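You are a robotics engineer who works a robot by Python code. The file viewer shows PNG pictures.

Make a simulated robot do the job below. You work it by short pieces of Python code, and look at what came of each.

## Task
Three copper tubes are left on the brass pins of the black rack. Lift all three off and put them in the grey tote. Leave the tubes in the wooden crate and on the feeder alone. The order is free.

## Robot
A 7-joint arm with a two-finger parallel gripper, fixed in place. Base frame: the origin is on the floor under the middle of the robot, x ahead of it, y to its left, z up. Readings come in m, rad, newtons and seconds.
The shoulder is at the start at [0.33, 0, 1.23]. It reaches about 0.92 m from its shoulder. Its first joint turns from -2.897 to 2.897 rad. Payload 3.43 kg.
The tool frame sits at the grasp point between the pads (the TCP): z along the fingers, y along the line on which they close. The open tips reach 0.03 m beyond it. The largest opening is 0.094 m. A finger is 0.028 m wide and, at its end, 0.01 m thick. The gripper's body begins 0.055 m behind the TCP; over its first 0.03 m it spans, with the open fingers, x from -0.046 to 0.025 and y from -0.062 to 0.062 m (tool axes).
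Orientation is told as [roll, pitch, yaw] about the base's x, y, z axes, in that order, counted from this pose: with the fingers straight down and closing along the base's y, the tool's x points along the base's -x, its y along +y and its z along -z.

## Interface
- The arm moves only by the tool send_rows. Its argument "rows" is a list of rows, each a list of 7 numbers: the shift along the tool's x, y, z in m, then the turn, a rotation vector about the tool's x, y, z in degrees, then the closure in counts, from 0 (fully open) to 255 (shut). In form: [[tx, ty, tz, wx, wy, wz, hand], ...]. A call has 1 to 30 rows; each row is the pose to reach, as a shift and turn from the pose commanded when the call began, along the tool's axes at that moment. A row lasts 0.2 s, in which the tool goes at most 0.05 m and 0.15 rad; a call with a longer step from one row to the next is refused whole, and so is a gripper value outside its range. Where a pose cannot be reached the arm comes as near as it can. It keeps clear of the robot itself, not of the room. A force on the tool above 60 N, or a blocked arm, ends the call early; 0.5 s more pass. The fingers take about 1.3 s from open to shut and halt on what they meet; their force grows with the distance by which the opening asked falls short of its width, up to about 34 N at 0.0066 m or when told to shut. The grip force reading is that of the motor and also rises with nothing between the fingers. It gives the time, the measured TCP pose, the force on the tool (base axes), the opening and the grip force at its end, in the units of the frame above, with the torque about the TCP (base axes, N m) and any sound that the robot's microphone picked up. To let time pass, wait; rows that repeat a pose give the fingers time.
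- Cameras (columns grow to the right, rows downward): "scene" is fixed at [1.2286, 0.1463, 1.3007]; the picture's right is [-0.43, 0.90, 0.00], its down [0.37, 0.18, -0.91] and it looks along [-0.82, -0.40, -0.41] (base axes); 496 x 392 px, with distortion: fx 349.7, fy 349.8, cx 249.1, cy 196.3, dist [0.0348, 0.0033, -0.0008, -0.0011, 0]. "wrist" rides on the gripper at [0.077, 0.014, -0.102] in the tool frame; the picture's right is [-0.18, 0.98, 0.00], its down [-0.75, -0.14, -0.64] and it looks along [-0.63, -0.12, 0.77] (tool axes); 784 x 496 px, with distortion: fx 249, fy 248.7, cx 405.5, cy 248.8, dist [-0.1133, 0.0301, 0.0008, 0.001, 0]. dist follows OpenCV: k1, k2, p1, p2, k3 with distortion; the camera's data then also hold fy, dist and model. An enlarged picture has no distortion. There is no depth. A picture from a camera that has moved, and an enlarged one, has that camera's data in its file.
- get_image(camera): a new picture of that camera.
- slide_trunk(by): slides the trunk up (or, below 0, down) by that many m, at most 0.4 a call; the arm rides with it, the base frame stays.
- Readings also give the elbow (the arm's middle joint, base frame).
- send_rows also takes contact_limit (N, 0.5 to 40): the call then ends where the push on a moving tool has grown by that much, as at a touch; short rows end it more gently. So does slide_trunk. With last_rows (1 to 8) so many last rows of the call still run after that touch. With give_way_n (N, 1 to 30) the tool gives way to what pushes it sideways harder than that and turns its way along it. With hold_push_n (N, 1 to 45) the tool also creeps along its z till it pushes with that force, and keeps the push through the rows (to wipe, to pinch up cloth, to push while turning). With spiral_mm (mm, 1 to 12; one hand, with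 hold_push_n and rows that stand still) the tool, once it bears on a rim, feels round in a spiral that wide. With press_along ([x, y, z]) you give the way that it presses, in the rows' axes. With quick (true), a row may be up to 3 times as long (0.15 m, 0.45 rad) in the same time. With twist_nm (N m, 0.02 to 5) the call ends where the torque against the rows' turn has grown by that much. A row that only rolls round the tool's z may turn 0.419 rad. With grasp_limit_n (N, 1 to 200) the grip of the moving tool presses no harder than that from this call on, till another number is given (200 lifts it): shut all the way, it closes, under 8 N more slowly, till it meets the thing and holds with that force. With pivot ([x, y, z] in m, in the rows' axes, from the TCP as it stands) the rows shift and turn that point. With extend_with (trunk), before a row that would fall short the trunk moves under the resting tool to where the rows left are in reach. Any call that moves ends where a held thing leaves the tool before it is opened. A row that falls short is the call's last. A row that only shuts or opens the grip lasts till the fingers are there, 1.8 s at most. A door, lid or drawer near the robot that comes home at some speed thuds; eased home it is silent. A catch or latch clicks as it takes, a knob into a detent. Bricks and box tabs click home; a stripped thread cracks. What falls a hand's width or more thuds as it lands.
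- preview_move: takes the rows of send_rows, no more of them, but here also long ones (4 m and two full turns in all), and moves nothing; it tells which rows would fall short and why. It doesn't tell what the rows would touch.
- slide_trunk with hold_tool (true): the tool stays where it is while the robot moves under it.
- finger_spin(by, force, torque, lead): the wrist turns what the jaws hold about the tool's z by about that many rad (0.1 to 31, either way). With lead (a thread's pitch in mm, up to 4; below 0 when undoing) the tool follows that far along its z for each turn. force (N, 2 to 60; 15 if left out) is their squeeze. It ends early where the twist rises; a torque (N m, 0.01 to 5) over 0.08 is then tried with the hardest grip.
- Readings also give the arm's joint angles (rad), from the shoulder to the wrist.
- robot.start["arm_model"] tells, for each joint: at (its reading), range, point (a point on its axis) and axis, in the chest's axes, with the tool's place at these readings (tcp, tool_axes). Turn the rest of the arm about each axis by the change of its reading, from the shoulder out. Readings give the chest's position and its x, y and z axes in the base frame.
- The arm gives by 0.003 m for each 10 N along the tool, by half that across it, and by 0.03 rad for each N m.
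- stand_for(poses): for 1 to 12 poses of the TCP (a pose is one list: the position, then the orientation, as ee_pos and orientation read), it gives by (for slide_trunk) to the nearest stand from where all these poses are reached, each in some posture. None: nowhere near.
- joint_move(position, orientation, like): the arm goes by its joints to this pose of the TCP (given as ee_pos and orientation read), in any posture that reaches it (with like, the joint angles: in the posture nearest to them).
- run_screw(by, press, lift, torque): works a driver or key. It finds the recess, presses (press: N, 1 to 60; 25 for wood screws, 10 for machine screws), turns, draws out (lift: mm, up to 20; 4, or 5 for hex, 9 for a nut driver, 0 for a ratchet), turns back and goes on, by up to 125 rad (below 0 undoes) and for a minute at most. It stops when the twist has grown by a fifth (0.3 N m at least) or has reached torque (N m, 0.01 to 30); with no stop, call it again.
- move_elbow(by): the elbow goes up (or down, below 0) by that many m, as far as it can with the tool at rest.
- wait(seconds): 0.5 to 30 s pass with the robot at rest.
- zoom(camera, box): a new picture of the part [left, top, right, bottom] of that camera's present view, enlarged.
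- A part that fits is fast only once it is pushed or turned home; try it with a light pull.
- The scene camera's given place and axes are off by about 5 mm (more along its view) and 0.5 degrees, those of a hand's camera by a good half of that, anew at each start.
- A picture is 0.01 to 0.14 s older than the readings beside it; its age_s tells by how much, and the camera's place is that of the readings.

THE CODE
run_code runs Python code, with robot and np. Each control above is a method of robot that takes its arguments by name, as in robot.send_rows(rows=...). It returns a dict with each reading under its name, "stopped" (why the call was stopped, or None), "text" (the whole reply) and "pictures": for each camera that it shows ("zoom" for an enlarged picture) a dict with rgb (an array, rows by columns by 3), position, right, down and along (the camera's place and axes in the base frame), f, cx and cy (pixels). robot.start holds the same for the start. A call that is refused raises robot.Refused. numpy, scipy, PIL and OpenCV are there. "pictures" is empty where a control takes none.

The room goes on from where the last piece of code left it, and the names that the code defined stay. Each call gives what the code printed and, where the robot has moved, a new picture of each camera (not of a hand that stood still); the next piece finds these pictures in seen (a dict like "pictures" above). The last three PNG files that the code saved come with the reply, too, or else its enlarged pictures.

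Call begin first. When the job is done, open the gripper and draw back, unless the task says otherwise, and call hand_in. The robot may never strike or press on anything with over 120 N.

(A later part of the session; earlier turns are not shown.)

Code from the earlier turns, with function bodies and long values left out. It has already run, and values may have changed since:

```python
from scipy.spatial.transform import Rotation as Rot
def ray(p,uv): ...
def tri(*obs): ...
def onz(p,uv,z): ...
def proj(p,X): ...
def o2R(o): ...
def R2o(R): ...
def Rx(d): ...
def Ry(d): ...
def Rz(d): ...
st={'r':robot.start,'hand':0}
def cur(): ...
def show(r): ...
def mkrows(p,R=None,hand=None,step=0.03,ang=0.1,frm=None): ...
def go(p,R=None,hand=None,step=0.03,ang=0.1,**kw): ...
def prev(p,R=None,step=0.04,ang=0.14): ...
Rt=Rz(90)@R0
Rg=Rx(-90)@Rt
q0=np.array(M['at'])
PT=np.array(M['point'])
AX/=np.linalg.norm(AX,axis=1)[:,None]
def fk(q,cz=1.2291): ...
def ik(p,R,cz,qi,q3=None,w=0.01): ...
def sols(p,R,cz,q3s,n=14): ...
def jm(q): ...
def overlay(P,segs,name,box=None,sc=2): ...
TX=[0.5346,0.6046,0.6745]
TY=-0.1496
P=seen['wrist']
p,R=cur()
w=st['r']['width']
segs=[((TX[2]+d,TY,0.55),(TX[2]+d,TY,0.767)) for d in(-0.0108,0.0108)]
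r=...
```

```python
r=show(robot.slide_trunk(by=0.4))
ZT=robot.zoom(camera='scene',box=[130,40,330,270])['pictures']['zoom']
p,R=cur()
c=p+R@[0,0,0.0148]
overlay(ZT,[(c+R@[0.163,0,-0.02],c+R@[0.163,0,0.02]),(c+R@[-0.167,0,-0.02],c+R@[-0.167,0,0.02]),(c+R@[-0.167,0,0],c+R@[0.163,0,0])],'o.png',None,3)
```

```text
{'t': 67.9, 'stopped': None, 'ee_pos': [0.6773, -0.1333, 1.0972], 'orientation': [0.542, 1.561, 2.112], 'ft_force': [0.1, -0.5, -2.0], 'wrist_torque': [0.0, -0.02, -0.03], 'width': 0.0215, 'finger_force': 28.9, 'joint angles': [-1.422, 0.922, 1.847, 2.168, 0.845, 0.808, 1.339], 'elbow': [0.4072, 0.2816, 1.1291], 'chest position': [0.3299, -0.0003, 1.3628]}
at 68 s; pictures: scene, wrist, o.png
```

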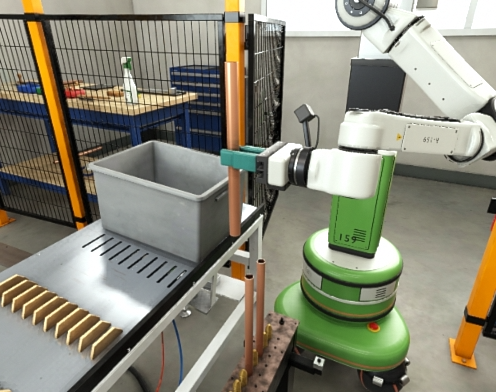

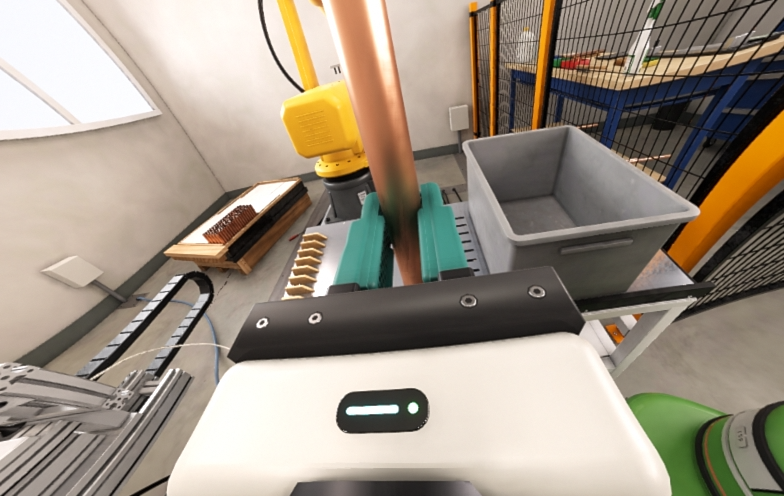

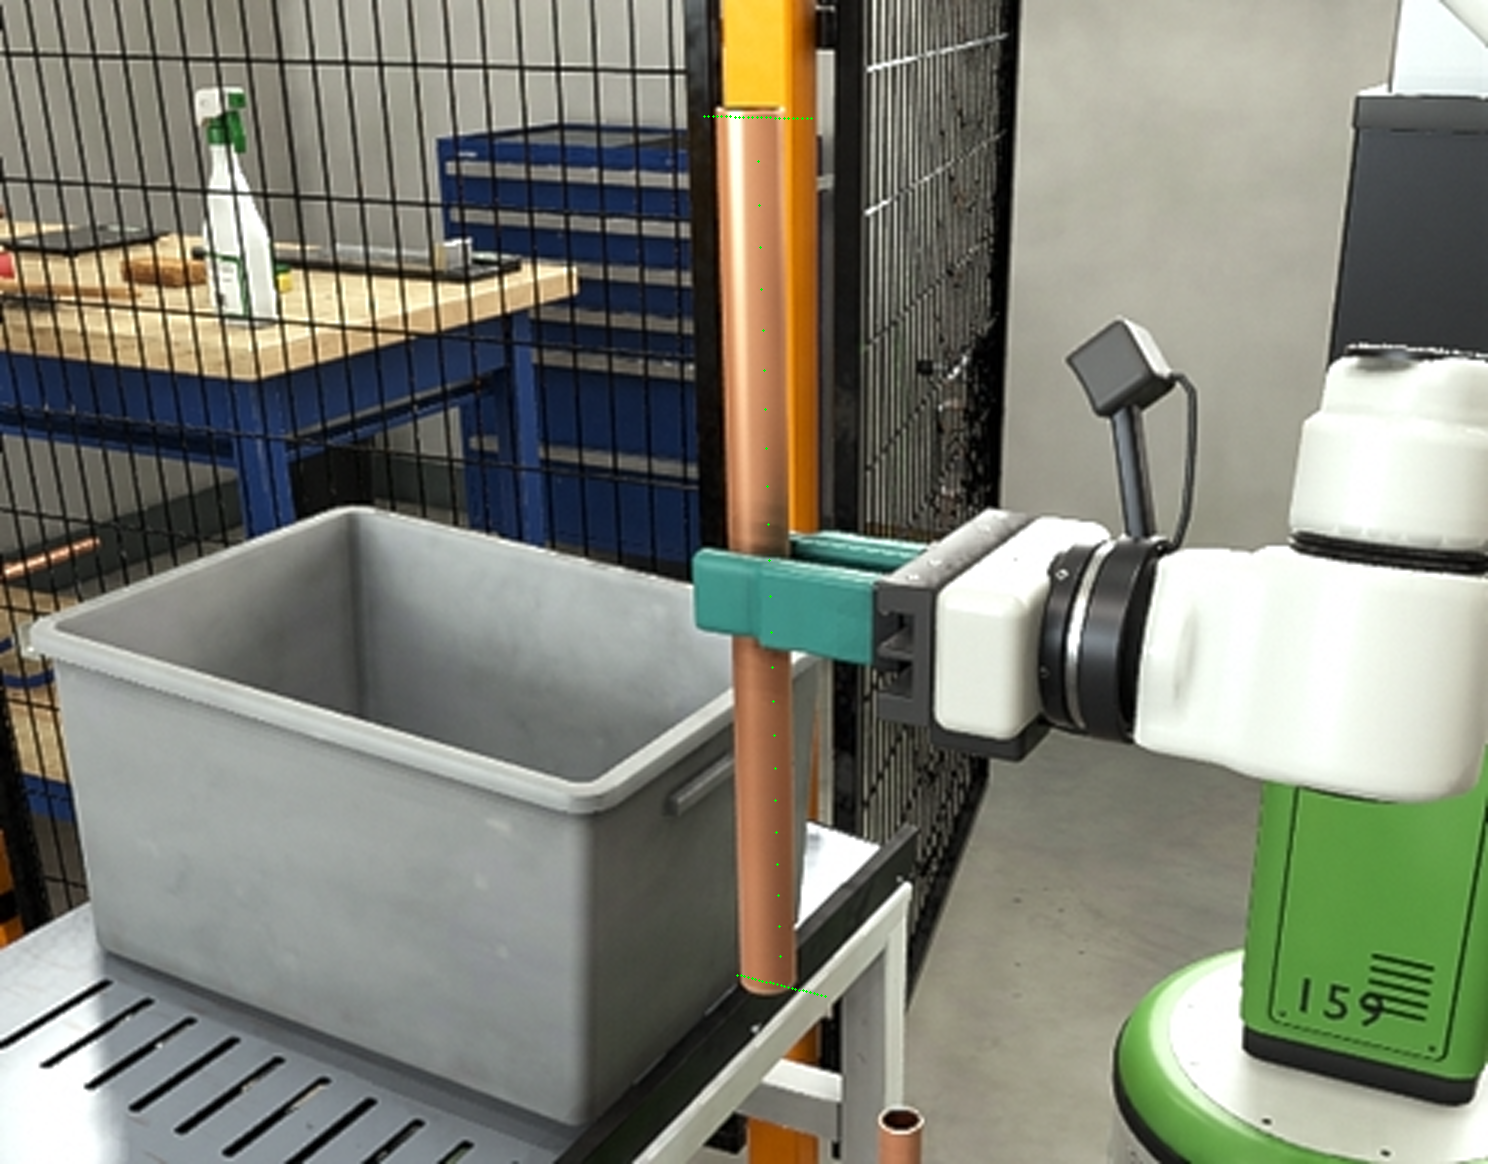

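```python
TILT=5.4
Rtt=Rx(-TILT)@Rt
nrm=-Rtt[:,2]
FC=np.array([0.397,-0.533,0.722])
def above(x,h): q=FC+nrm*h;q[0]=x;return q
pv=prev([0.63,-0.38,1.13],Rtt,step=0.025,ang=0.07)
if 'every row' in pv['text']:
    r=go([0.63,-0.38,1.13],Rtt,step=0.025,ang=0.07)
    pv=prev(above(0.36,0.37),Rtt,step=0.025,ang=0.07)
    if 'every row' in pv['text'] and not r['stopped']:
        r=go(above(0.36,0.37),Rtt,step=0.025,ang=0.07)
```

```text
every row is in reach
{'t': 72.9, 'stopped': None, 'ee_pos': [0.6295, -0.3806, 1.1305], 'orientation': [0.0, 0.1, 1.569], 'ft_force': [0.9, 1.0, -1.7], 'wrist_torque': [-0.03, 0.0, 0.04], 'width': 0.0215, 'finger_force': 28.6, 'joint angles': [-0.033, 1.576, 1.672, 2.119, 1.67, 1.393, -0.52], 'elbow': [0.7005, -0.0212, 1.3602], 'chest position': [0.3303, 0.0005, 1.3637]}
every row is in reach
{'t': 75.7, 'stopped': None, 'ee_pos': [0.3592, -0.4997, 1.0897], 'orientation': [-0.004, 0.099, 1.57], 'ft_force': [-0.1, 0.3, -2.2], 'wrist_torque': [0.01, 0.03, 0.0], 'width': 0.0215, 'finger_force': 29.0, 'joint angles': [0.62, 1.485, 1.73, 2.051, 1.812, 1.429, -1.126], 'elbow': [0.607, -0.2437, 1.3261], 'chest position': [0.3303, 0.0003, 1.3638]}
at 76 s; pictures: scene, wrist
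```

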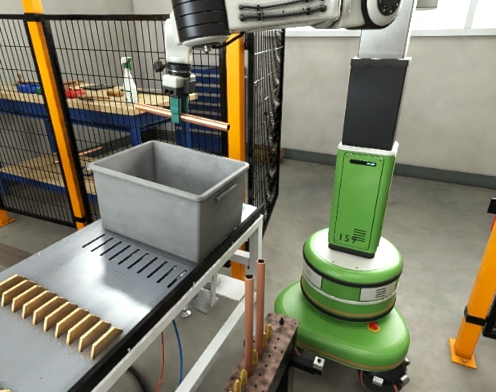

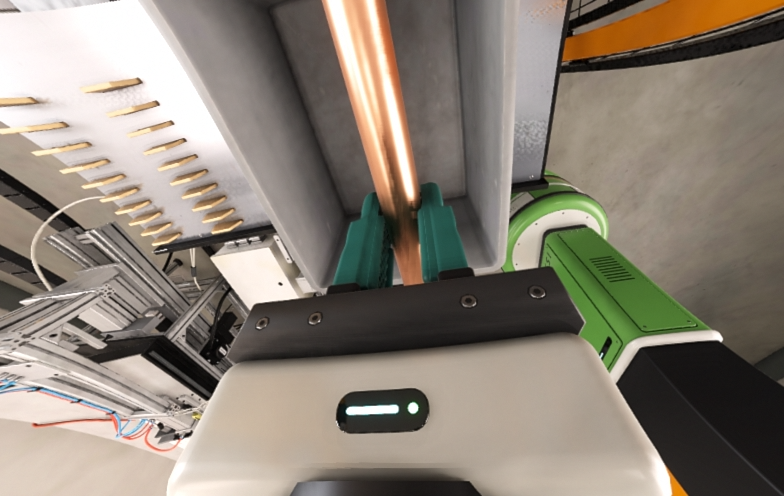

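```python
def fkax(q,cz):
    R=np.eye(3);t=np.zeros(3);pts=[];ax=[]
    for i in range(7):
        pts.append(R@PT[i]+t);ax.append(R@AX[i])
        Ri=Rot.from_rotvec(AX[i]*(q[i]-q0[i])).as_matrix()
        t=t+R@(PT[i]-Ri@PT[i]);R=R@Ri
    return np.array(pts)+[0.3297,0.0009,cz],np.array(ax)
RIM=np.array([[0.531,-0.701,0.948],[0.266,-0.701,0.948],[0.265,-0.327,0.912],[0.53,-0.328,0.912]])
rimpts=np.concatenate([RIM[i]+(RIM[(i+1)%4]-RIM[i])*np.linspace(0,1,60)[:,None] for i in range(4)])
def clear(q,cz):
    P,A=fkax(q,cz);w=P[5]-0.065*A[5];w2=P[5]-0.10*A[5]
    out=[]
    for a,b in [(P[3],P[4]),(P[4],w),(P[5],w2),(P[1],P[3])]:
        s=a+(b-a)*np.linspace(0,1,30)[:,None]
        out.append(np.min(np.linalg.norm(s[:,None]-rimpts[None],axis=2)))
    return np.round(out,3),np.round(w2,3),np.round(P[3],3)
qn=np.array(st['r']['joint angles'])
for x in (0.35,0.39,0.43):
  for cz_ in (1.36,1.28,1.2):
    for q3 in (1.7,2.1,2.4):
        q,e=ik(above(x,0.03),Rtt,cz_,qn,q3)
        print(x,cz_,np.round(q,2),round(e,4),*clear(q,cz_))
```

```text
0.35 1.36 [ 0.87  0.77  1.7   1.18  2.37  1.14 -0.7 ] 0.0 [0.121 0.044 0.028 0.21 ] [ 0.274 -0.446  0.95 ] [ 0.466 -0.219  1.092]
0.35 1.36 [ 0.93  1.03  2.1   1.23  2.09  0.89 -0.93] 0.0 [0.17  0.053 0.036 0.25 ] [ 0.29  -0.431  0.948] [ 0.488 -0.267  1.155]
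0.35 1.36 [ 1.07  1.22  2.4   1.25  1.87  0.65 -1.08] 0.0 [0.215 0.06  0.046 0.295] [ 0.303 -0.423  0.948] [ 0.471 -0.308  1.206]
0.35 1.28 [ 0.75  0.85  1.7   1.46  2.36  1.34 -0.77] 0.0 [0.08  0.046 0.03  0.164] [ 0.279 -0.441  0.949] [ 0.504 -0.214  1.031]
0.35 1.28 [ 0.84  1.19  2.1   1.5   2.06  1.01 -1.03] 0.0 [0.15  0.058 0.043 0.22 ] [ 0.299 -0.425  0.948] [ 0.53  -0.272  1.125]
0.35 1.28 [ 1.    1.42  2.4   1.52  1.87  0.71 -1.19] 0.0 [0.209 0.066 0.055 0.285] [ 0.313 -0.418  0.947] [ 0.503 -0.318  1.196]
0.35 1.2 [ 0.71  0.98  1.7   1.67  2.25  1.46 -0.87] 0.0 [0.052 0.049 0.033 0.128] [ 0.286 -0.435  0.949] [ 0.537 -0.225  0.989]
0.35 1.2 [ 0.81  1.39  2.1   1.7   1.95  1.04 -1.11] 0.0 [0.144 0.062 0.048 0.208] [ 0.306 -0.421  0.948] [ 0.555 -0.283  1.113]
0.35 1.2 [ 0.99  1.63  2.4   1.72  1.77  0.71 -1.24] 0.0 [0.207 0.069 0.058 0.282] [ 0.317 -0.417  0.947] [ 0.513 -0.323  1.194]
0.39 1.36 [ 0.81  0.78  1.7   1.17  2.35  1.12 -0.62] 0.0 [0.124 0.076 0.051 0.216] [ 0.309 -0.453  0.95 ] [ 0.482 -0.211  1.094]
0.39 1.36 [ 0.87  1.04  2.1   1.21  2.07  0.88 -0.84] 0.0 [0.17  0.086 0.064 0.254] [ 0.323 -0.437  0.949] [ 0.506 -0.256  1.156]
0.39 1.36 [ 1.    1.22  2.4   1.23  1.84  0.64 -0.98] 0.0 [0.214 0.093 0.074 0.296] [ 0.335 -0.428  0.948] [ 0.491 -0.298  1.207]
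0.39 1.28 [ 0.69  0.85  1.7   1.45  2.34  1.32 -0.7 ] 0.0 [0.084 0.071 0.055 0.174] [ 0.313 -0.447  0.95 ] [ 0.52  -0.203  1.033]
0.39 1.28 [ 0.77  1.2   2.1   1.49  2.05  0.99 -0.95] 0.0 [0.151 0.091 0.071 0.227] [ 0.332 -0.43   0.948] [ 0.549 -0.259  1.127]
0.39 1.28 [ 0.93  1.42  2.4   1.51  1.85  0.7  -1.1 ] 0.0 [0.202 0.099 0.084 0.286] [ 0.345 -0.422  0.948] [ 0.525 -0.305  1.197]
0.39 1.2 [ 0.64  0.99  1.7   1.66  2.23  1.45 -0.79] 0.0 [0.056 0.051 0.06  0.143] [ 0.32  -0.44   0.949] [ 0.554 -0.212  0.991]
0.39 1.2 [ 0.74  1.39  2.1   1.69  1.94  1.03 -1.03] 0.0 [0.142 0.095 0.078 0.216] [ 0.338 -0.426  0.948] [ 0.574 -0.267  1.115]
0.39 1.2 [ 0.92  1.63  2.4   1.7   1.76  0.7  -1.14] 0.0 [0.201 0.101 0.087 0.283] [ 0.349 -0.42   0.947] [ 0.536 -0.31   1.194]
0.43 1.36 [ 0.75  0.8   1.7   1.14  2.32  1.1  -0.54] 0.0 [0.128 0.1   0.083 0.223] [ 0.344 -0.46   0.951] [ 0.496 -0.206  1.098]
0.43 1.36 [ 0.81  1.05  2.1   1.18  2.03  0.86 -0.75] 0.0 [0.173 0.12  0.095 0.259] [ 0.357 -0.443  0.95 ] [ 0.52  -0.248  1.158]
0.43 1.36 [ 0.94  1.22  2.4   1.2   1.79  0.63 -0.87] 0.0 [0.211 0.126 0.104 0.298] [ 0.366 -0.435  0.949] [ 0.508 -0.288  1.207]
0.43 1.28 [ 0.63  0.87  1.7   1.43  2.31  1.3  -0.62] 0.0 [0.09  0.073 0.087 0.183] [ 0.348 -0.453  0.951] [ 0.534 -0.195  1.038]
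0.43 1.28 [ 0.72  1.2   2.1   1.47  2.02  0.98 -0.86] 0.0 [0.152 0.115 0.103 0.235] [ 0.364 -0.436  0.949] [ 0.564 -0.246  1.129]
0.43 1.28 [ 0.87  1.42  2.4   1.48  1.82  0.68 -0.99] 0.0 [0.201 0.127 0.104 0.288] [ 0.376 -0.427  0.948] [ 0.543 -0.293  1.197]
0.43 1.2 [ 0.58  1.    1.7   1.64  2.21  1.43 -0.71] 0.0 [0.063 0.053 0.093 0.158] [ 0.354 -0.446  0.95 ] [ 0.569 -0.2    0.996]
0.43 1.2 [ 0.68  1.39  2.1   1.67  1.91  1.02 -0.94] 0.0 [0.145 0.106 0.104 0.226] [ 0.371 -0.431  0.948] [ 0.59  -0.252  1.116]
0.43 1.2 [ 0.85  1.63  2.4   1.68  1.72  0.69 -1.04] 0.0 [0.199 0.124 0.104 0.285] [ 0.379 -0.425  0.948] [ 0.555 -0.296  1.194]
at 76 s; pictures: none, as the robot has not moved
```

```python
r=go(above(0.448,0.33),Rtt,step=0.02)
r=show(robot.move_elbow(by=0.12))
r=go(above(0.448,0.245),Rtt,step=0.015,contact_limit=6)
ZS=robot.zoom(camera='scene',box=[80,90,260,230])['pictures']['zoom']
def totesegs():
    FL=np.array([[0.528,-0.714,0.739],[0.267,-0.714,0.739],[0.266,-0.352,0.705],[0.527,-0.352,0.705]])
    return [(RIM[i],RIM[(i+1)%4]) for i in range(4)]+[(FL[i],FL[(i+1)%4]) for i in range(4)]
p,R=cur();c=p+R@[0,0,0.0148]
overlay(ZS,totesegs()[:4]+[(c+R@[-0.165,0,0],c+R@[0.165,0,0])],'o.png',None,2)
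overlay(robot.get_image(camera='wrist')['pictures']['wrist'],totesegs(),'o2.png',[100,0,784,330],2)
```

```text
{'t': 77.2, 'stopped': None, 'ee_pos': [0.4479, -0.503, 1.0503], 'orientation': [0.004, 0.09, 1.57], 'ft_force': [-0.2, 0.1, -1.1], 'wrist_torque': [-0.01, -0.01, -0.02], 'width': 0.0215, 'finger_force': 28.2, 'joint angles': [0.48, 1.449, 1.798, 1.953, 1.841, 1.349, -0.906], 'elbow': [0.6408, -0.2016, 1.313], 'chest position': [0.3302, 0.0001, 1.3638]}
{'t': 78.5, 'stopped': None, 'ee_pos': [0.4496, -0.5014, 1.0495], 'orientation': [0.003, 0.09, 1.57], 'ft_force': [0.2, -0.4, -1.9], 'wrist_torque': [0.01, 0.01, -0.01], 'width': 0.0215, 'finger_force': 28.5, 'joint angles': [0.59, 1.766, 2.075, 1.962, 1.658, 0.977, -0.977], 'elbow': [0.6187, -0.2299, 1.4206], 'chest position': [0.3303, 0.0001, 1.3639]}
{'t': 82.3, 'stopped': None, 'ee_pos': [0.4485, -0.5095, 0.9672], 'orientation': [0.003, 0.09, 1.568], 'ft_force': [0.0, 0.2, -1.5], 'wrist_torque': [0.01, 0.0, -0.04], 'width': 0.0215, 'finger_force': 28.5, 'joint angles': [0.651, 1.635, 2.185, 1.847, 1.778, 0.909, -0.995], 'elbow': [0.6038, -0.2486, 1.3612], 'chest position': [0.33, 0.0, 1.3562]}
at 82 s; pictures: scene, wrist, o.png, o2.png
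```

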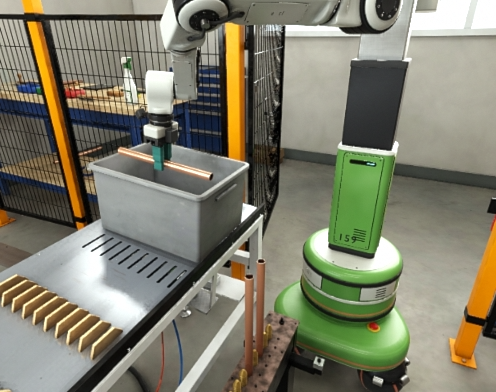

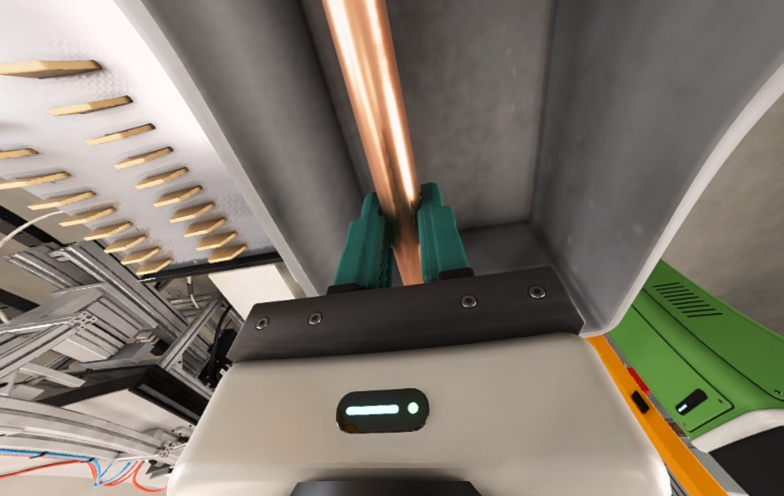

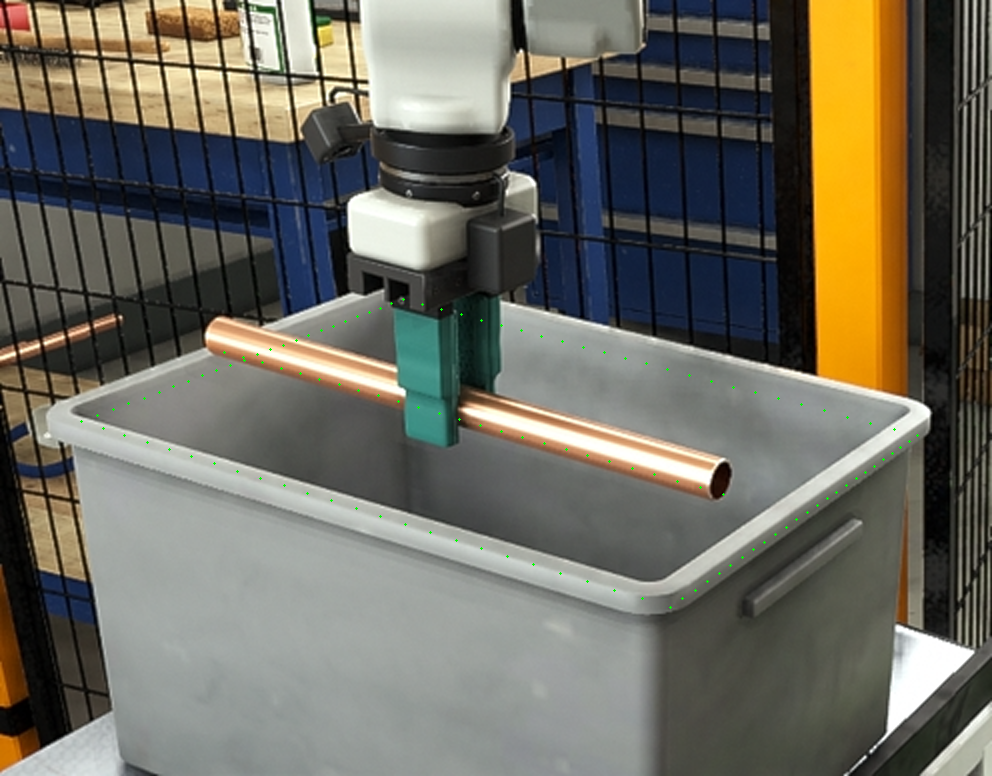

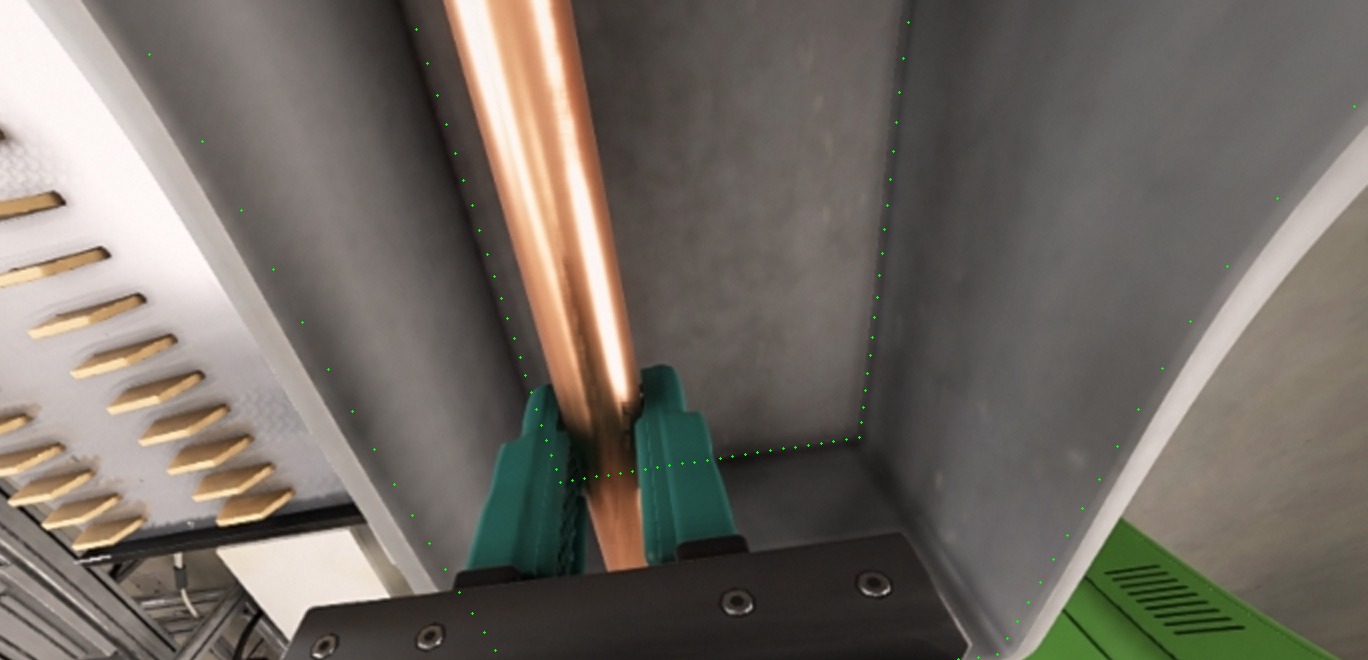

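```python
prev(above(0.448,0.02),Rtt)
r=go(above(0.448,0.075),Rtt,step=0.01,contact_limit=5)
print(clear(np.array(r['joint angles']),r['chest position'][2]))
ZS=robot.zoom(camera='scene',box=[80,70,260,230])['pictures']['zoom']
```

```text
every row is in reach
{'t': 89.5, 'stopped': None, 'ee_pos': [0.4473, -0.5278, 0.7976], 'orientation': [-0.002, 0.097, 1.577], 'ft_force': [0.2, -0.2, -2.9], 'wrist_torque': [0.02, 0.02, -0.01], 'width': 0.0215, 'finger_force': 29.1, 'joint angles': [0.759, 1.225, 2.217, 1.379, 1.957, 0.836, -0.853], 'elbow': [0.5579, -0.2571, 1.2087], 'chest position': [0.3299, 0.0, 1.3567]}
(array([0.223, 0.144, 0.111, 0.308]), array([ 0.381, -0.432,  0.995]), array([ 0.557, -0.256,  1.21 ]))
at 90 s; pictures: scene, wrist, 092_zoom.png
```

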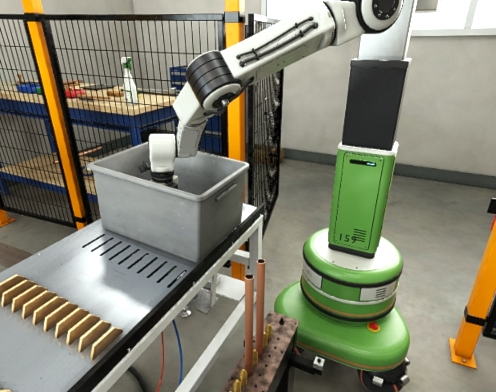

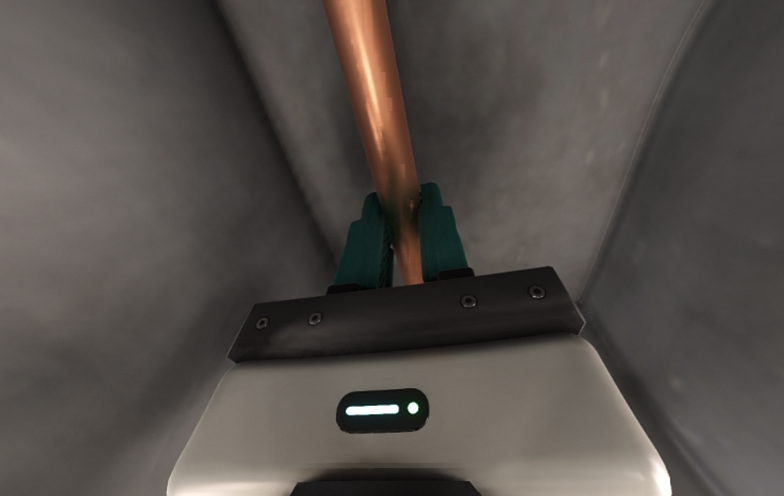

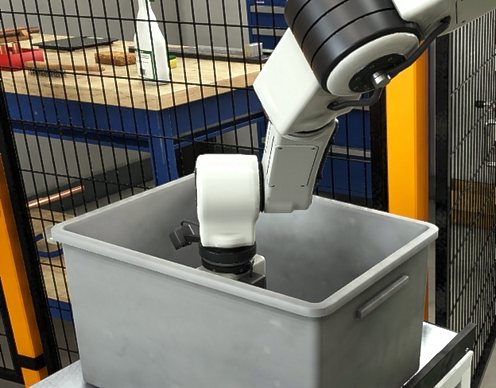

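```python
r=go(above(0.448,0.015),Rtt,step=0.002,contact_limit=3)
p,R=cur();print('h',(p-FC)@nrm)
```

```text
{'t': 95.3, 'stopped': "stopped in row 27: the force on the tool changed by as much as was asked; the commanded pose now lies on the row's line, as far along as the tool got", 'ee_pos': [0.4483, -0.5302, 0.7492], 'orientation': [-0.001, 0.095, 1.569], 'ft_force': [-0.1, 0.0, -1.6], 'wrist_torque': [0.01, 0.03, 0.0], 'width': 0.0215, 'finger_force': 29.0, 'joint angles': [0.829, 1.124, 2.217, 1.187, 1.929, 0.771, -0.761], 'elbow': [0.5268, -0.2612, 1.1754], 'chest position': [0.3299, 0.0, 1.3567]}
t: 95.3
ee_pos: [0.4483, -0.5302, 0.7492]
orientation: [-0.001, 0.095, 1.569]
ft_force: [-0.1, 0.0, -1.6]
wrist_torque: [0.01, 0.03, 0.0]
width: 0.0215
finger_force: 29.0
joint angles: [0.829, 1.124, 2.217, 1.187, 1.929, 0.771, -0.761]
elbow: [0.5268, -0.2612, 1.1754]
joints allow a turn about the tool's z of: [3.84, -2.618]
trunk travel left (down, up): [-0.551, 0.059]
chest position: [0.3299, 0.0, 1.3567]
chest axes: [[1.0, 0.0, -0.0002], [0.0, 1.0, 0.0001], [0.0002, -0.0001, 1.0]]
stopped in row 27: the force on the tool changed by as much as was asked; the commanded pose now lies on the row's line, as far along as the tool got
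h 0.027342788714495622
at 95 s; pictures: scene, wrist
```

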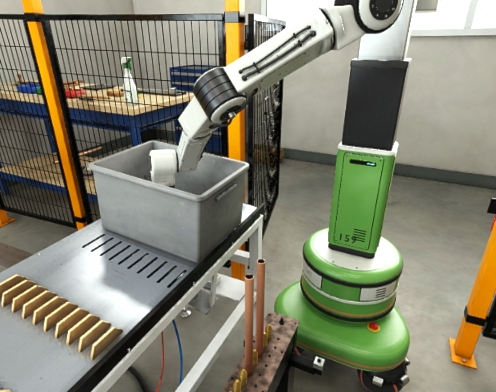

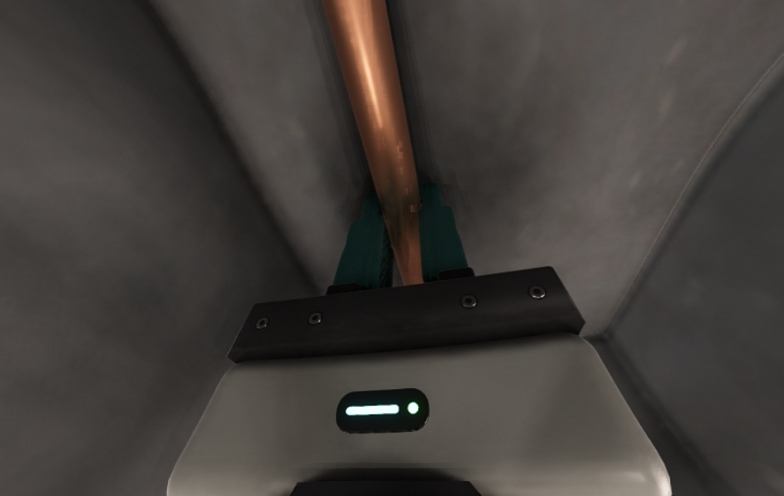

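```python
r=show(robot.send_rows(rows=[[0,0,-0.0007,0,0,0,255]]))
r=show(robot.send_rows(rows=[[0,0,0,0,0,0,178]]*5));st['hand']=178
print(r['text'])
r=go(above(0.448,0.08),Rtt,step=0.008,contact_limit=6)
```

```text
{'t': 95.8, 'stopped': None, 'ee_pos': [0.4493, -0.5306, 0.7507], 'orientation': [-0.001, 0.097, 1.569], 'ft_force': [-0.2, -0.8, -2.5], 'wrist_torque': [-0.02, 0.02, 0.0], 'width': 0.0215, 'finger_force': 28.5, 'joint angles': [0.827, 1.126, 2.217, 1.19, 1.93, 0.773, -0.763], 'elbow': [0.5276, -0.2584, 1.1779], 'chest position': [0.3299, 0.0, 1.3567]}
{'t': 97.2, 'stopped': None, 'ee_pos': [0.4485, -0.5302, 0.7493], 'orientation': [-0.001, 0.097, 1.569], 'ft_force': [0.0, -0.1, -0.2], 'wrist_torque': [-0.01, -0.05, -0.01], 'width': 0.0285, 'finger_force': 0.1, 'joint angles': [0.826, 1.126, 2.217, 1.194, 1.932, 0.773, -0.764], 'elbow': [0.5282, -0.2566, 1.1758], 'chest position': [0.3299, 0.0001, 1.3567]}
t: 97.2
ee_pos: [0.4485, -0.5302, 0.7493]
orientation: [-0.001, 0.097, 1.569]
ft_force: [0.0, -0.1, -0.2]
mean force: [-0.18, 0.03, -0.53]
wrist_torque: [-0.01, -0.05, -0.01]
width: 0.0285
finger_force: 0.1
joint angles: [0.826, 1.126, 2.217, 1.194, 1.932, 0.773, -0.764]
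elbow: [0.5282, -0.2566, 1.1758]
joints allow a turn about the tool's z of: [3.84, -2.618]
trunk travel left (down, up): [-0.551, 0.059]
chest position: [0.3299, 0.0001, 1.3567]
chest axes: [[1.0, 0.0, -0.0001], [0.0, 1.0, 0.0001], [0.0001, -0.0001, 1.0]]
{'t': 99.7, 'stopped': None, 'ee_pos': [0.4482, -0.5256, 0.8012], 'orientation': [-0.001, 0.097, 1.571], 'ft_force': [-0.9, -0.6, 0.1], 'wrist_torque': [-0.01, 0.01, -0.02], 'width': 0.0285, 'finger_force': 0.0, 'joint angles': [0.74, 1.229, 2.21, 1.408, 1.972, 0.852, -0.857], 'elbow': [0.5622, -0.2535, 1.2123], 'chest position': [0.3299, 0.0001, 1.3567]}
at 100 s; pictures: scene, wrist
```

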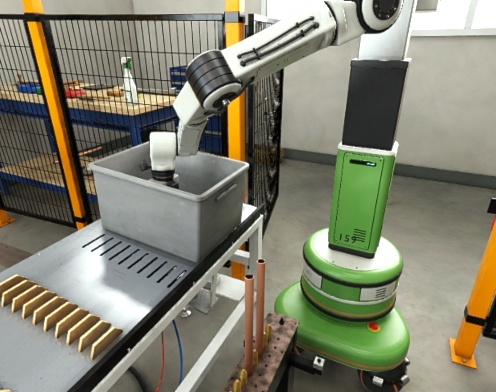

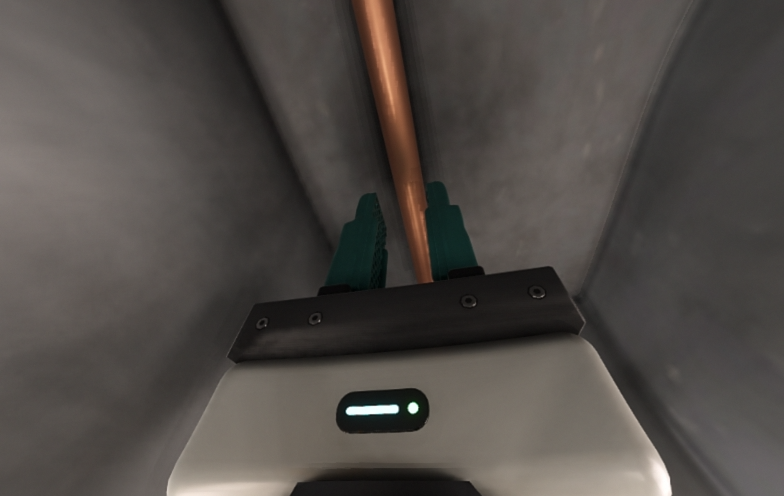

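```python
r=go(above(0.448,0.37),Rtt,step=0.025)
P=robot.get_image(camera='wrist')['pictures']['wrist']
def onfloor(P,uv,h=0.008):
    o,d=ray(P,uv);return o+d*((FC+nrm*h-o)@nrm)/(d@nrm)
```

```text
{'t': 102.6, 'stopped': None, 'ee_pos': [0.4451, -0.4981, 1.0925], 'orientation': [0.001, 0.094, 1.571], 'ft_force': [0.0, 0.1, -0.5], 'wrist_torque': [0.0, 0.01, 0.0], 'width': 0.0285, 'finger_force': 0.0, 'joint angles': [0.517, 1.737, 1.897, 2.012, 1.635, 1.15, -0.96], 'elbow': [0.6344, -0.2122, 1.4066], 'chest position': [0.3296, -0.0003, 1.3595]}
at 103 s; pictures: scene, wrist
```

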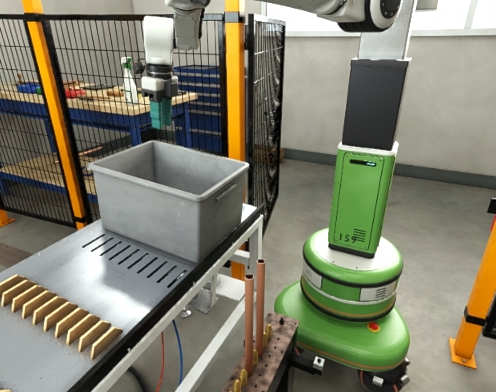

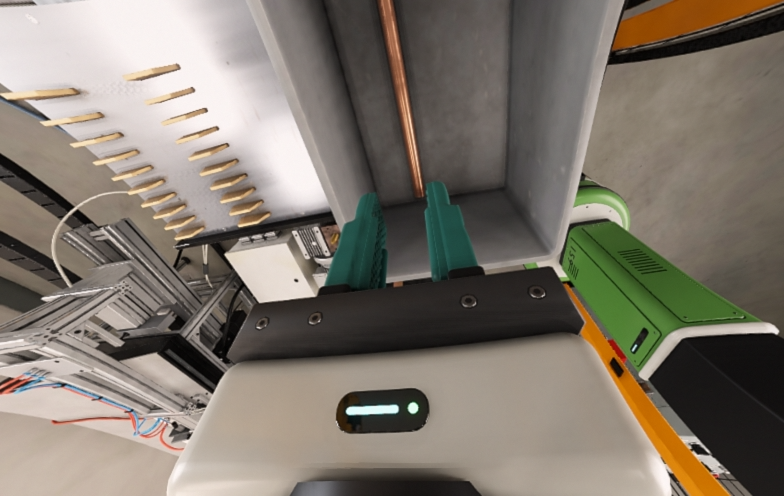

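```python
print(onfloor(P,(386,3)),onfloor(P,(419,195)))
def chk(p,R,**kw):
    pv=prev(p,R,step=kw.get('step',0.03),ang=kw.get('ang',0.1))
    assert 'every row' in pv['text']
    r=go(p,R,**kw);assert not r['stopped'];return r
r=chk([0.63,-0.38,1.13],Rtt,hand=105)
r=chk([0.63,-0.06,1.0],Rg)
```

```text
[ 0.4449 -0.6761  0.7436] [ 0.4464 -0.366   0.7143]
every row is in reach
{'t': 104.6, 'stopped': None, 'ee_pos': [0.633, -0.3794, 1.128], 'orientation': [-0.004, 0.089, 1.571], 'ft_force': [0.2, -0.2, 0.3], 'wrist_torque': [0.01, 0.0, -0.01], 'width': 0.0559, 'finger_force': 0.1, 'joint angles': [0.012, 1.834, 1.848, 2.114, 1.529, 1.124, -0.52], 'elbow': [0.6896, -0.0385, 1.445], 'chest position': [0.3295, -0.0004, 1.3595]}
every row is in reach
{'t': 109.0, 'stopped': None, 'ee_pos': [0.6278, -0.0616, 1.0013], 'orientation': [-2.776, 1.564, -1.2], 'ft_force': [0.6, -0.6, -0.1], 'wrist_torque': [0.01, -0.01, 0.01], 'width': 0.0559, 'finger_force': 0.2, 'joint angles': [-1.716, 0.857, 2.025, 2.009, 0.805, 1.091, 1.6], 'elbow': [0.3248, 0.2704, 1.0993], 'chest position': [0.3302, 0.0008, 1.355]}
at 109 s; pictures: scene, wrist
```

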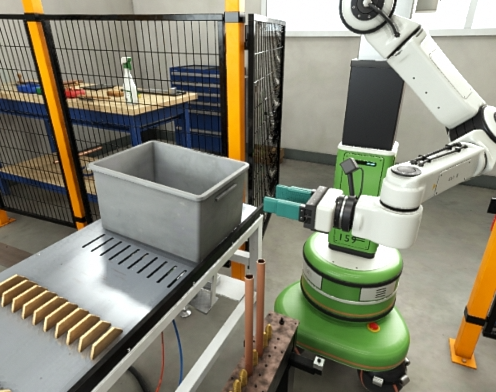

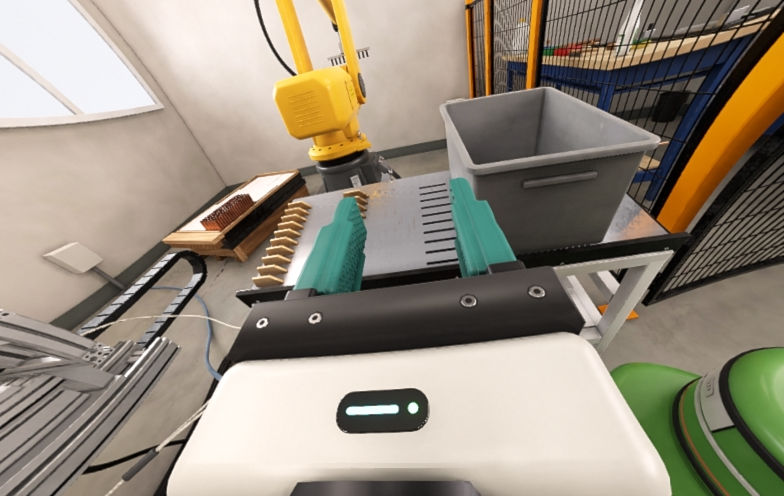

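```python
r=chk([0.605,-0.08,1.0],Rg,step=0.015)
r=show(robot.slide_trunk(by=-0.30));assert not r['stopped']
r=show(robot.slide_trunk(by=0.608-r['ee_pos'][2],contact_limit=10));assert not r['stopped']
r=chk([0.605,-0.135,0.608],Rg,step=0.01,contact_limit=6)
def grasp_overlay(x):
    P=robot.get_image(camera='wrist')['pictures']['wrist'];p,R=cur();w=st['r']['width']
    segs=[((x+d,TY,0.55),(x+d,TY,0.767)) for d in(-0.0108,0.0108)]
    for s_ in(-1,1):
        segs.append((p+R@[0.014,s_*w/2,0.03],p+R@[-0.014,s_*w/2,0.03]))
        segs.append((p+R@[0.014,s_*w/2,0.03],p+R@[0.014,s_*w/2,-0.03]))
    overlay(P,segs,'o.png',[290,100,530,310],4)
grasp_overlay(0.605)
```

```text
every row is in reach
{'t': 109.7, 'stopped': None, 'ee_pos': [0.6054, -0.0775, 1.0002], 'orientation': [0.678, 1.566, 2.247], 'ft_force': [0.2, 0.0, -0.4], 'wrist_torque': [0.01, 0.01, -0.01], 'width': 0.0559, 'finger_force': 0.0, 'joint angles': [-1.751, 0.874, 2.105, 2.082, 0.836, 1.031, 1.599], 'elbow': [0.3122, 0.2738, 1.1033], 'chest position': [0.3302, 0.0009, 1.3549]}
{'t': 114.0, 'stopped': None, 'ee_pos': [0.6051, -0.0778, 0.7017], 'orientation': [0.786, 1.567, 2.354], 'ft_force': [-0.6, 0.6, -0.7], 'wrist_torque': [0.02, 0.03, -0.01], 'width': 0.0559, 'finger_force': 0.2, 'joint angles': [-1.759, 0.866, 2.101, 2.08, 0.846, 1.044, 1.59], 'elbow': [0.3122, 0.2719, 0.8004], 'chest position': [0.3304, -0.0003, 1.0561]}
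{'t': 120.4, 'stopped': None, 'ee_pos': [0.6042, -0.0788, 0.6073], 'orientation': [0.72, 1.568, 2.29], 'ft_force': [-0.3, -0.1, -0.6], 'wrist_torque': [0.02, -0.01, -0.02], 'width': 0.0559, 'finger_force': 0.1, 'joint angles': [-1.758, 0.867, 2.103, 2.079, 0.845, 1.042, 1.593], 'elbow': [0.314, 0.2722, 0.7075], 'chest position': [0.3304, 0.0003, 0.9619]}
every row is in reach
{'t': 123.0, 'stopped': None, 'ee_pos': [0.6054, -0.1345, 0.6069], 'orientation': [0.734, 1.568, 2.3], 'ft_force': [-0.6, -0.1, 0.3], 'wrist_torque': [-0.02, -0.02, -0.02], 'width': 0.0559, 'finger_force': 0.1, 'joint angles': [-1.674, 0.824, 2.157, 2.133, 0.93, 0.89, 1.543], 'elbow': [0.3329, 0.258, 0.6956], 'chest position': [0.3304, 0.0003, 0.9619]}
at 123 s; pictures: scene, wrist, o.png
```

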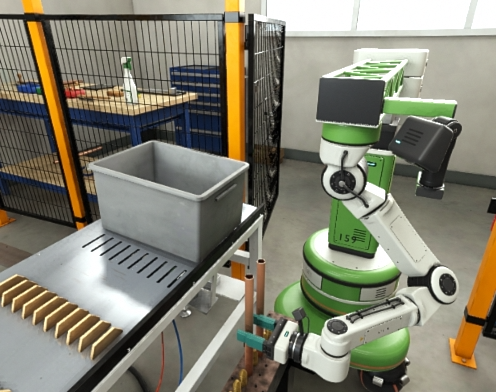

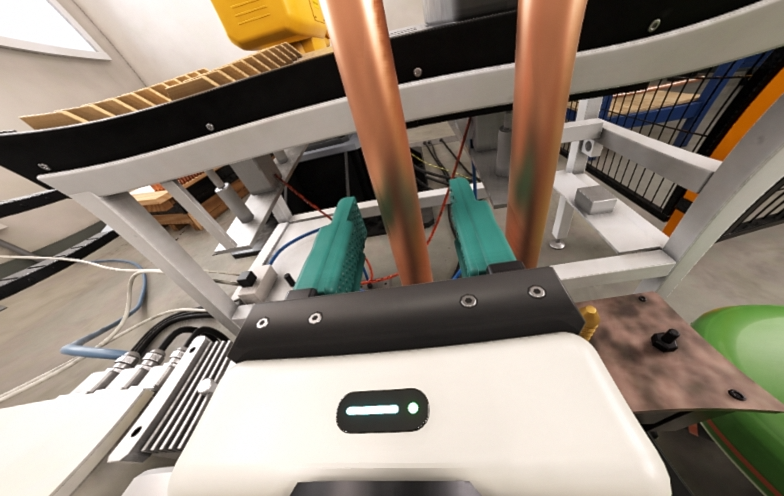

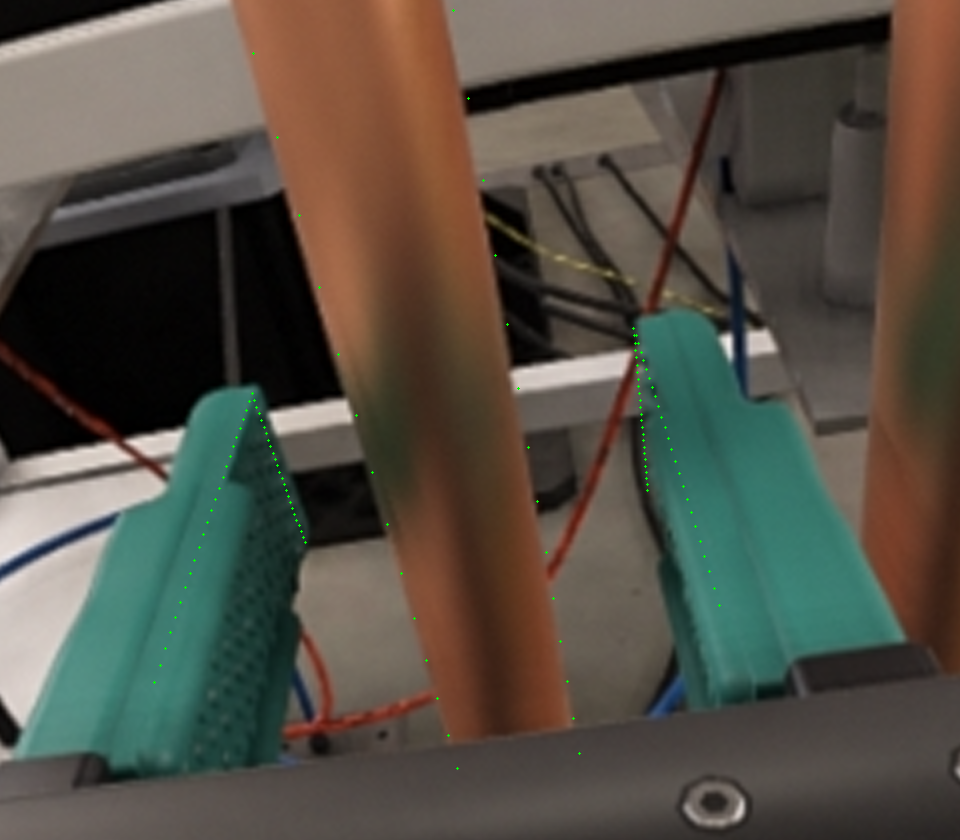

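```python
def grip_lift():
    r=show(robot.send_rows(rows=[[0,0,0,0,0,0,170]]))
    r=show(robot.send_rows(rows=[[0,0,0,0,0,0,255]]*4,grasp_limit_n=30));st['hand']=255
    assert 0.018<r['width']<0.024
    r=show(robot.send_rows(rows=[[0.005*k,0,0,0,0,0,255] for k in range(1,7)],contact_limit=15));assert not r['stopped']
    r=show(robot.send_rows(rows=[[0.005*k,0,0,0,0,0,255] for k in range(1,10)],contact_limit=15));assert not r['stopped']
grip_lift()
zz=robot.zoom(camera='scene',box=[190,240,330,392])
```

```text
{'t': 124.3, 'stopped': None, 'ee_pos': [0.6058, -0.1347, 0.6071], 'orientation': [1.048, 1.566, 2.615], 'ft_force': [0.4, 0.9, 0.9], 'wrist_torque': [0.0, -0.01, -0.01], 'width': 0.0317, 'finger_force': 0.0, 'joint angles': [-1.684, 0.815, 2.155, 2.135, 0.942, 0.899, 1.532], 'elbow': [0.3331, 0.2598, 0.6935], 'chest position': [0.3304, 0.0003, 0.9618]}
{'t': 125.4, 'stopped': None, 'ee_pos': [0.6058, -0.1348, 0.6069], 'orientation': [0.687, 1.566, 2.253], 'ft_force': [0.7, 0.4, -0.9], 'wrist_torque': [0.01, -0.03, 0.01], 'width': 0.0216, 'finger_force': 30.1, 'joint angles': [-1.682, 0.815, 2.157, 2.135, 0.944, 0.897, 1.532], 'elbow': [0.3331, 0.2598, 0.6935], 'chest position': [0.3304, 0.0003, 0.9618]}
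{'t': 127.0, 'stopped': None, 'ee_pos': [0.6071, -0.1333, 0.6366], 'orientation': [0.177, 1.566, 1.745], 'ft_force': [1.1, -0.3, -0.4], 'wrist_torque': [0.06, -0.09, 0.02], 'width': 0.0216, 'finger_force': 30.4, 'joint angles': [-1.672, 0.859, 2.122, 2.217, 0.941, 0.857, 1.464], 'elbow': [0.3344, 0.2696, 0.7068], 'chest position': [0.3305, 0.0003, 0.9618]}
{'t': 129.3, 'stopped': None, 'ee_pos': [0.6048, -0.134, 0.6813], 'orientation': [0.086, 1.565, 1.655], 'ft_force': [1.2, -0.4, -1.2], 'wrist_torque': [0.02, -0.13, -0.02], 'width': 0.0216, 'finger_force': 30.5, 'joint angles': [-1.658, 0.906, 2.061, 2.334, 0.951, 0.805, 1.344], 'elbow': [0.3394, 0.2828, 0.7205], 'chest position': [0.3305, 0.0003, 0.9617]}
at 129 s; pictures: scene, wrist, 120_zoom.png
```

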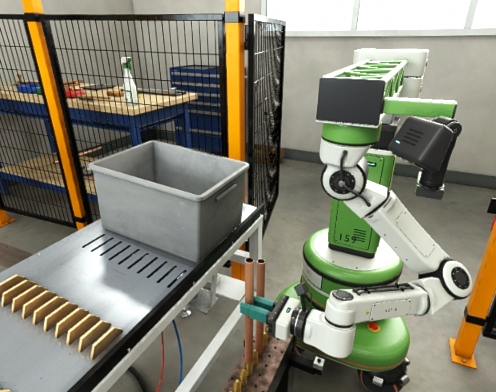

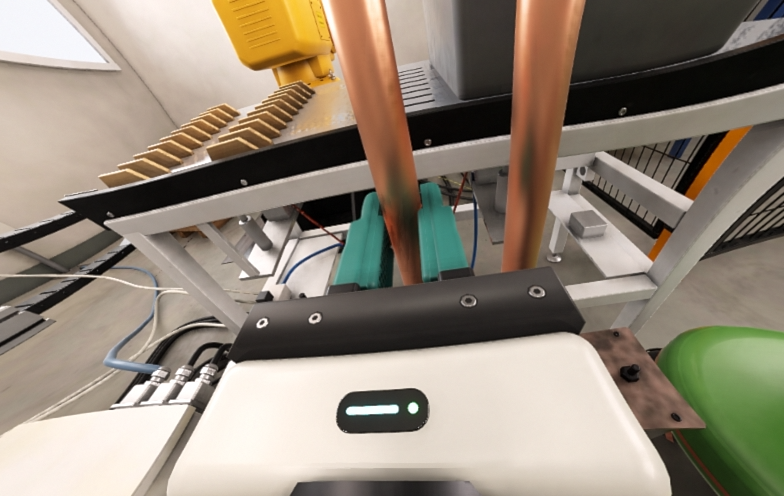

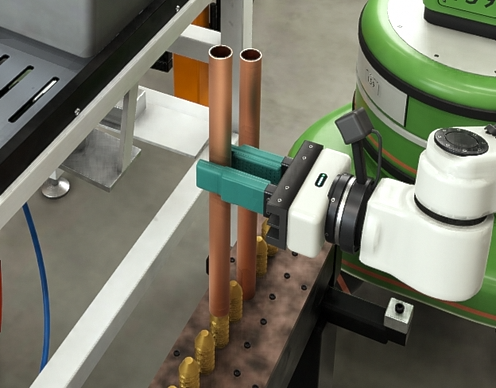

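```python
r=show(robot.slide_trunk(by=0.05,contact_limit=12));assert not r['stopped']
zz=robot.zoom(camera='scene',box=[205,300,295,392])
```

```text
{'t': 133.2, 'stopped': None, 'ee_pos': [0.6064, -0.1343, 0.7311], 'orientation': [0.911, 1.566, 2.48], 'ft_force': [-0.3, 0.7, -2.2], 'wrist_torque': [0.02, 0.01, 0.0], 'width': 0.0216, 'finger_force': 29.9, 'joint angles': [-1.658, 0.906, 2.059, 2.332, 0.949, 0.806, 1.344], 'elbow': [0.3401, 0.2821, 0.7699], 'chest position': [0.3288, 0.0004, 1.0124]}
at 133 s; pictures: scene, wrist, 123_zoom.png
```

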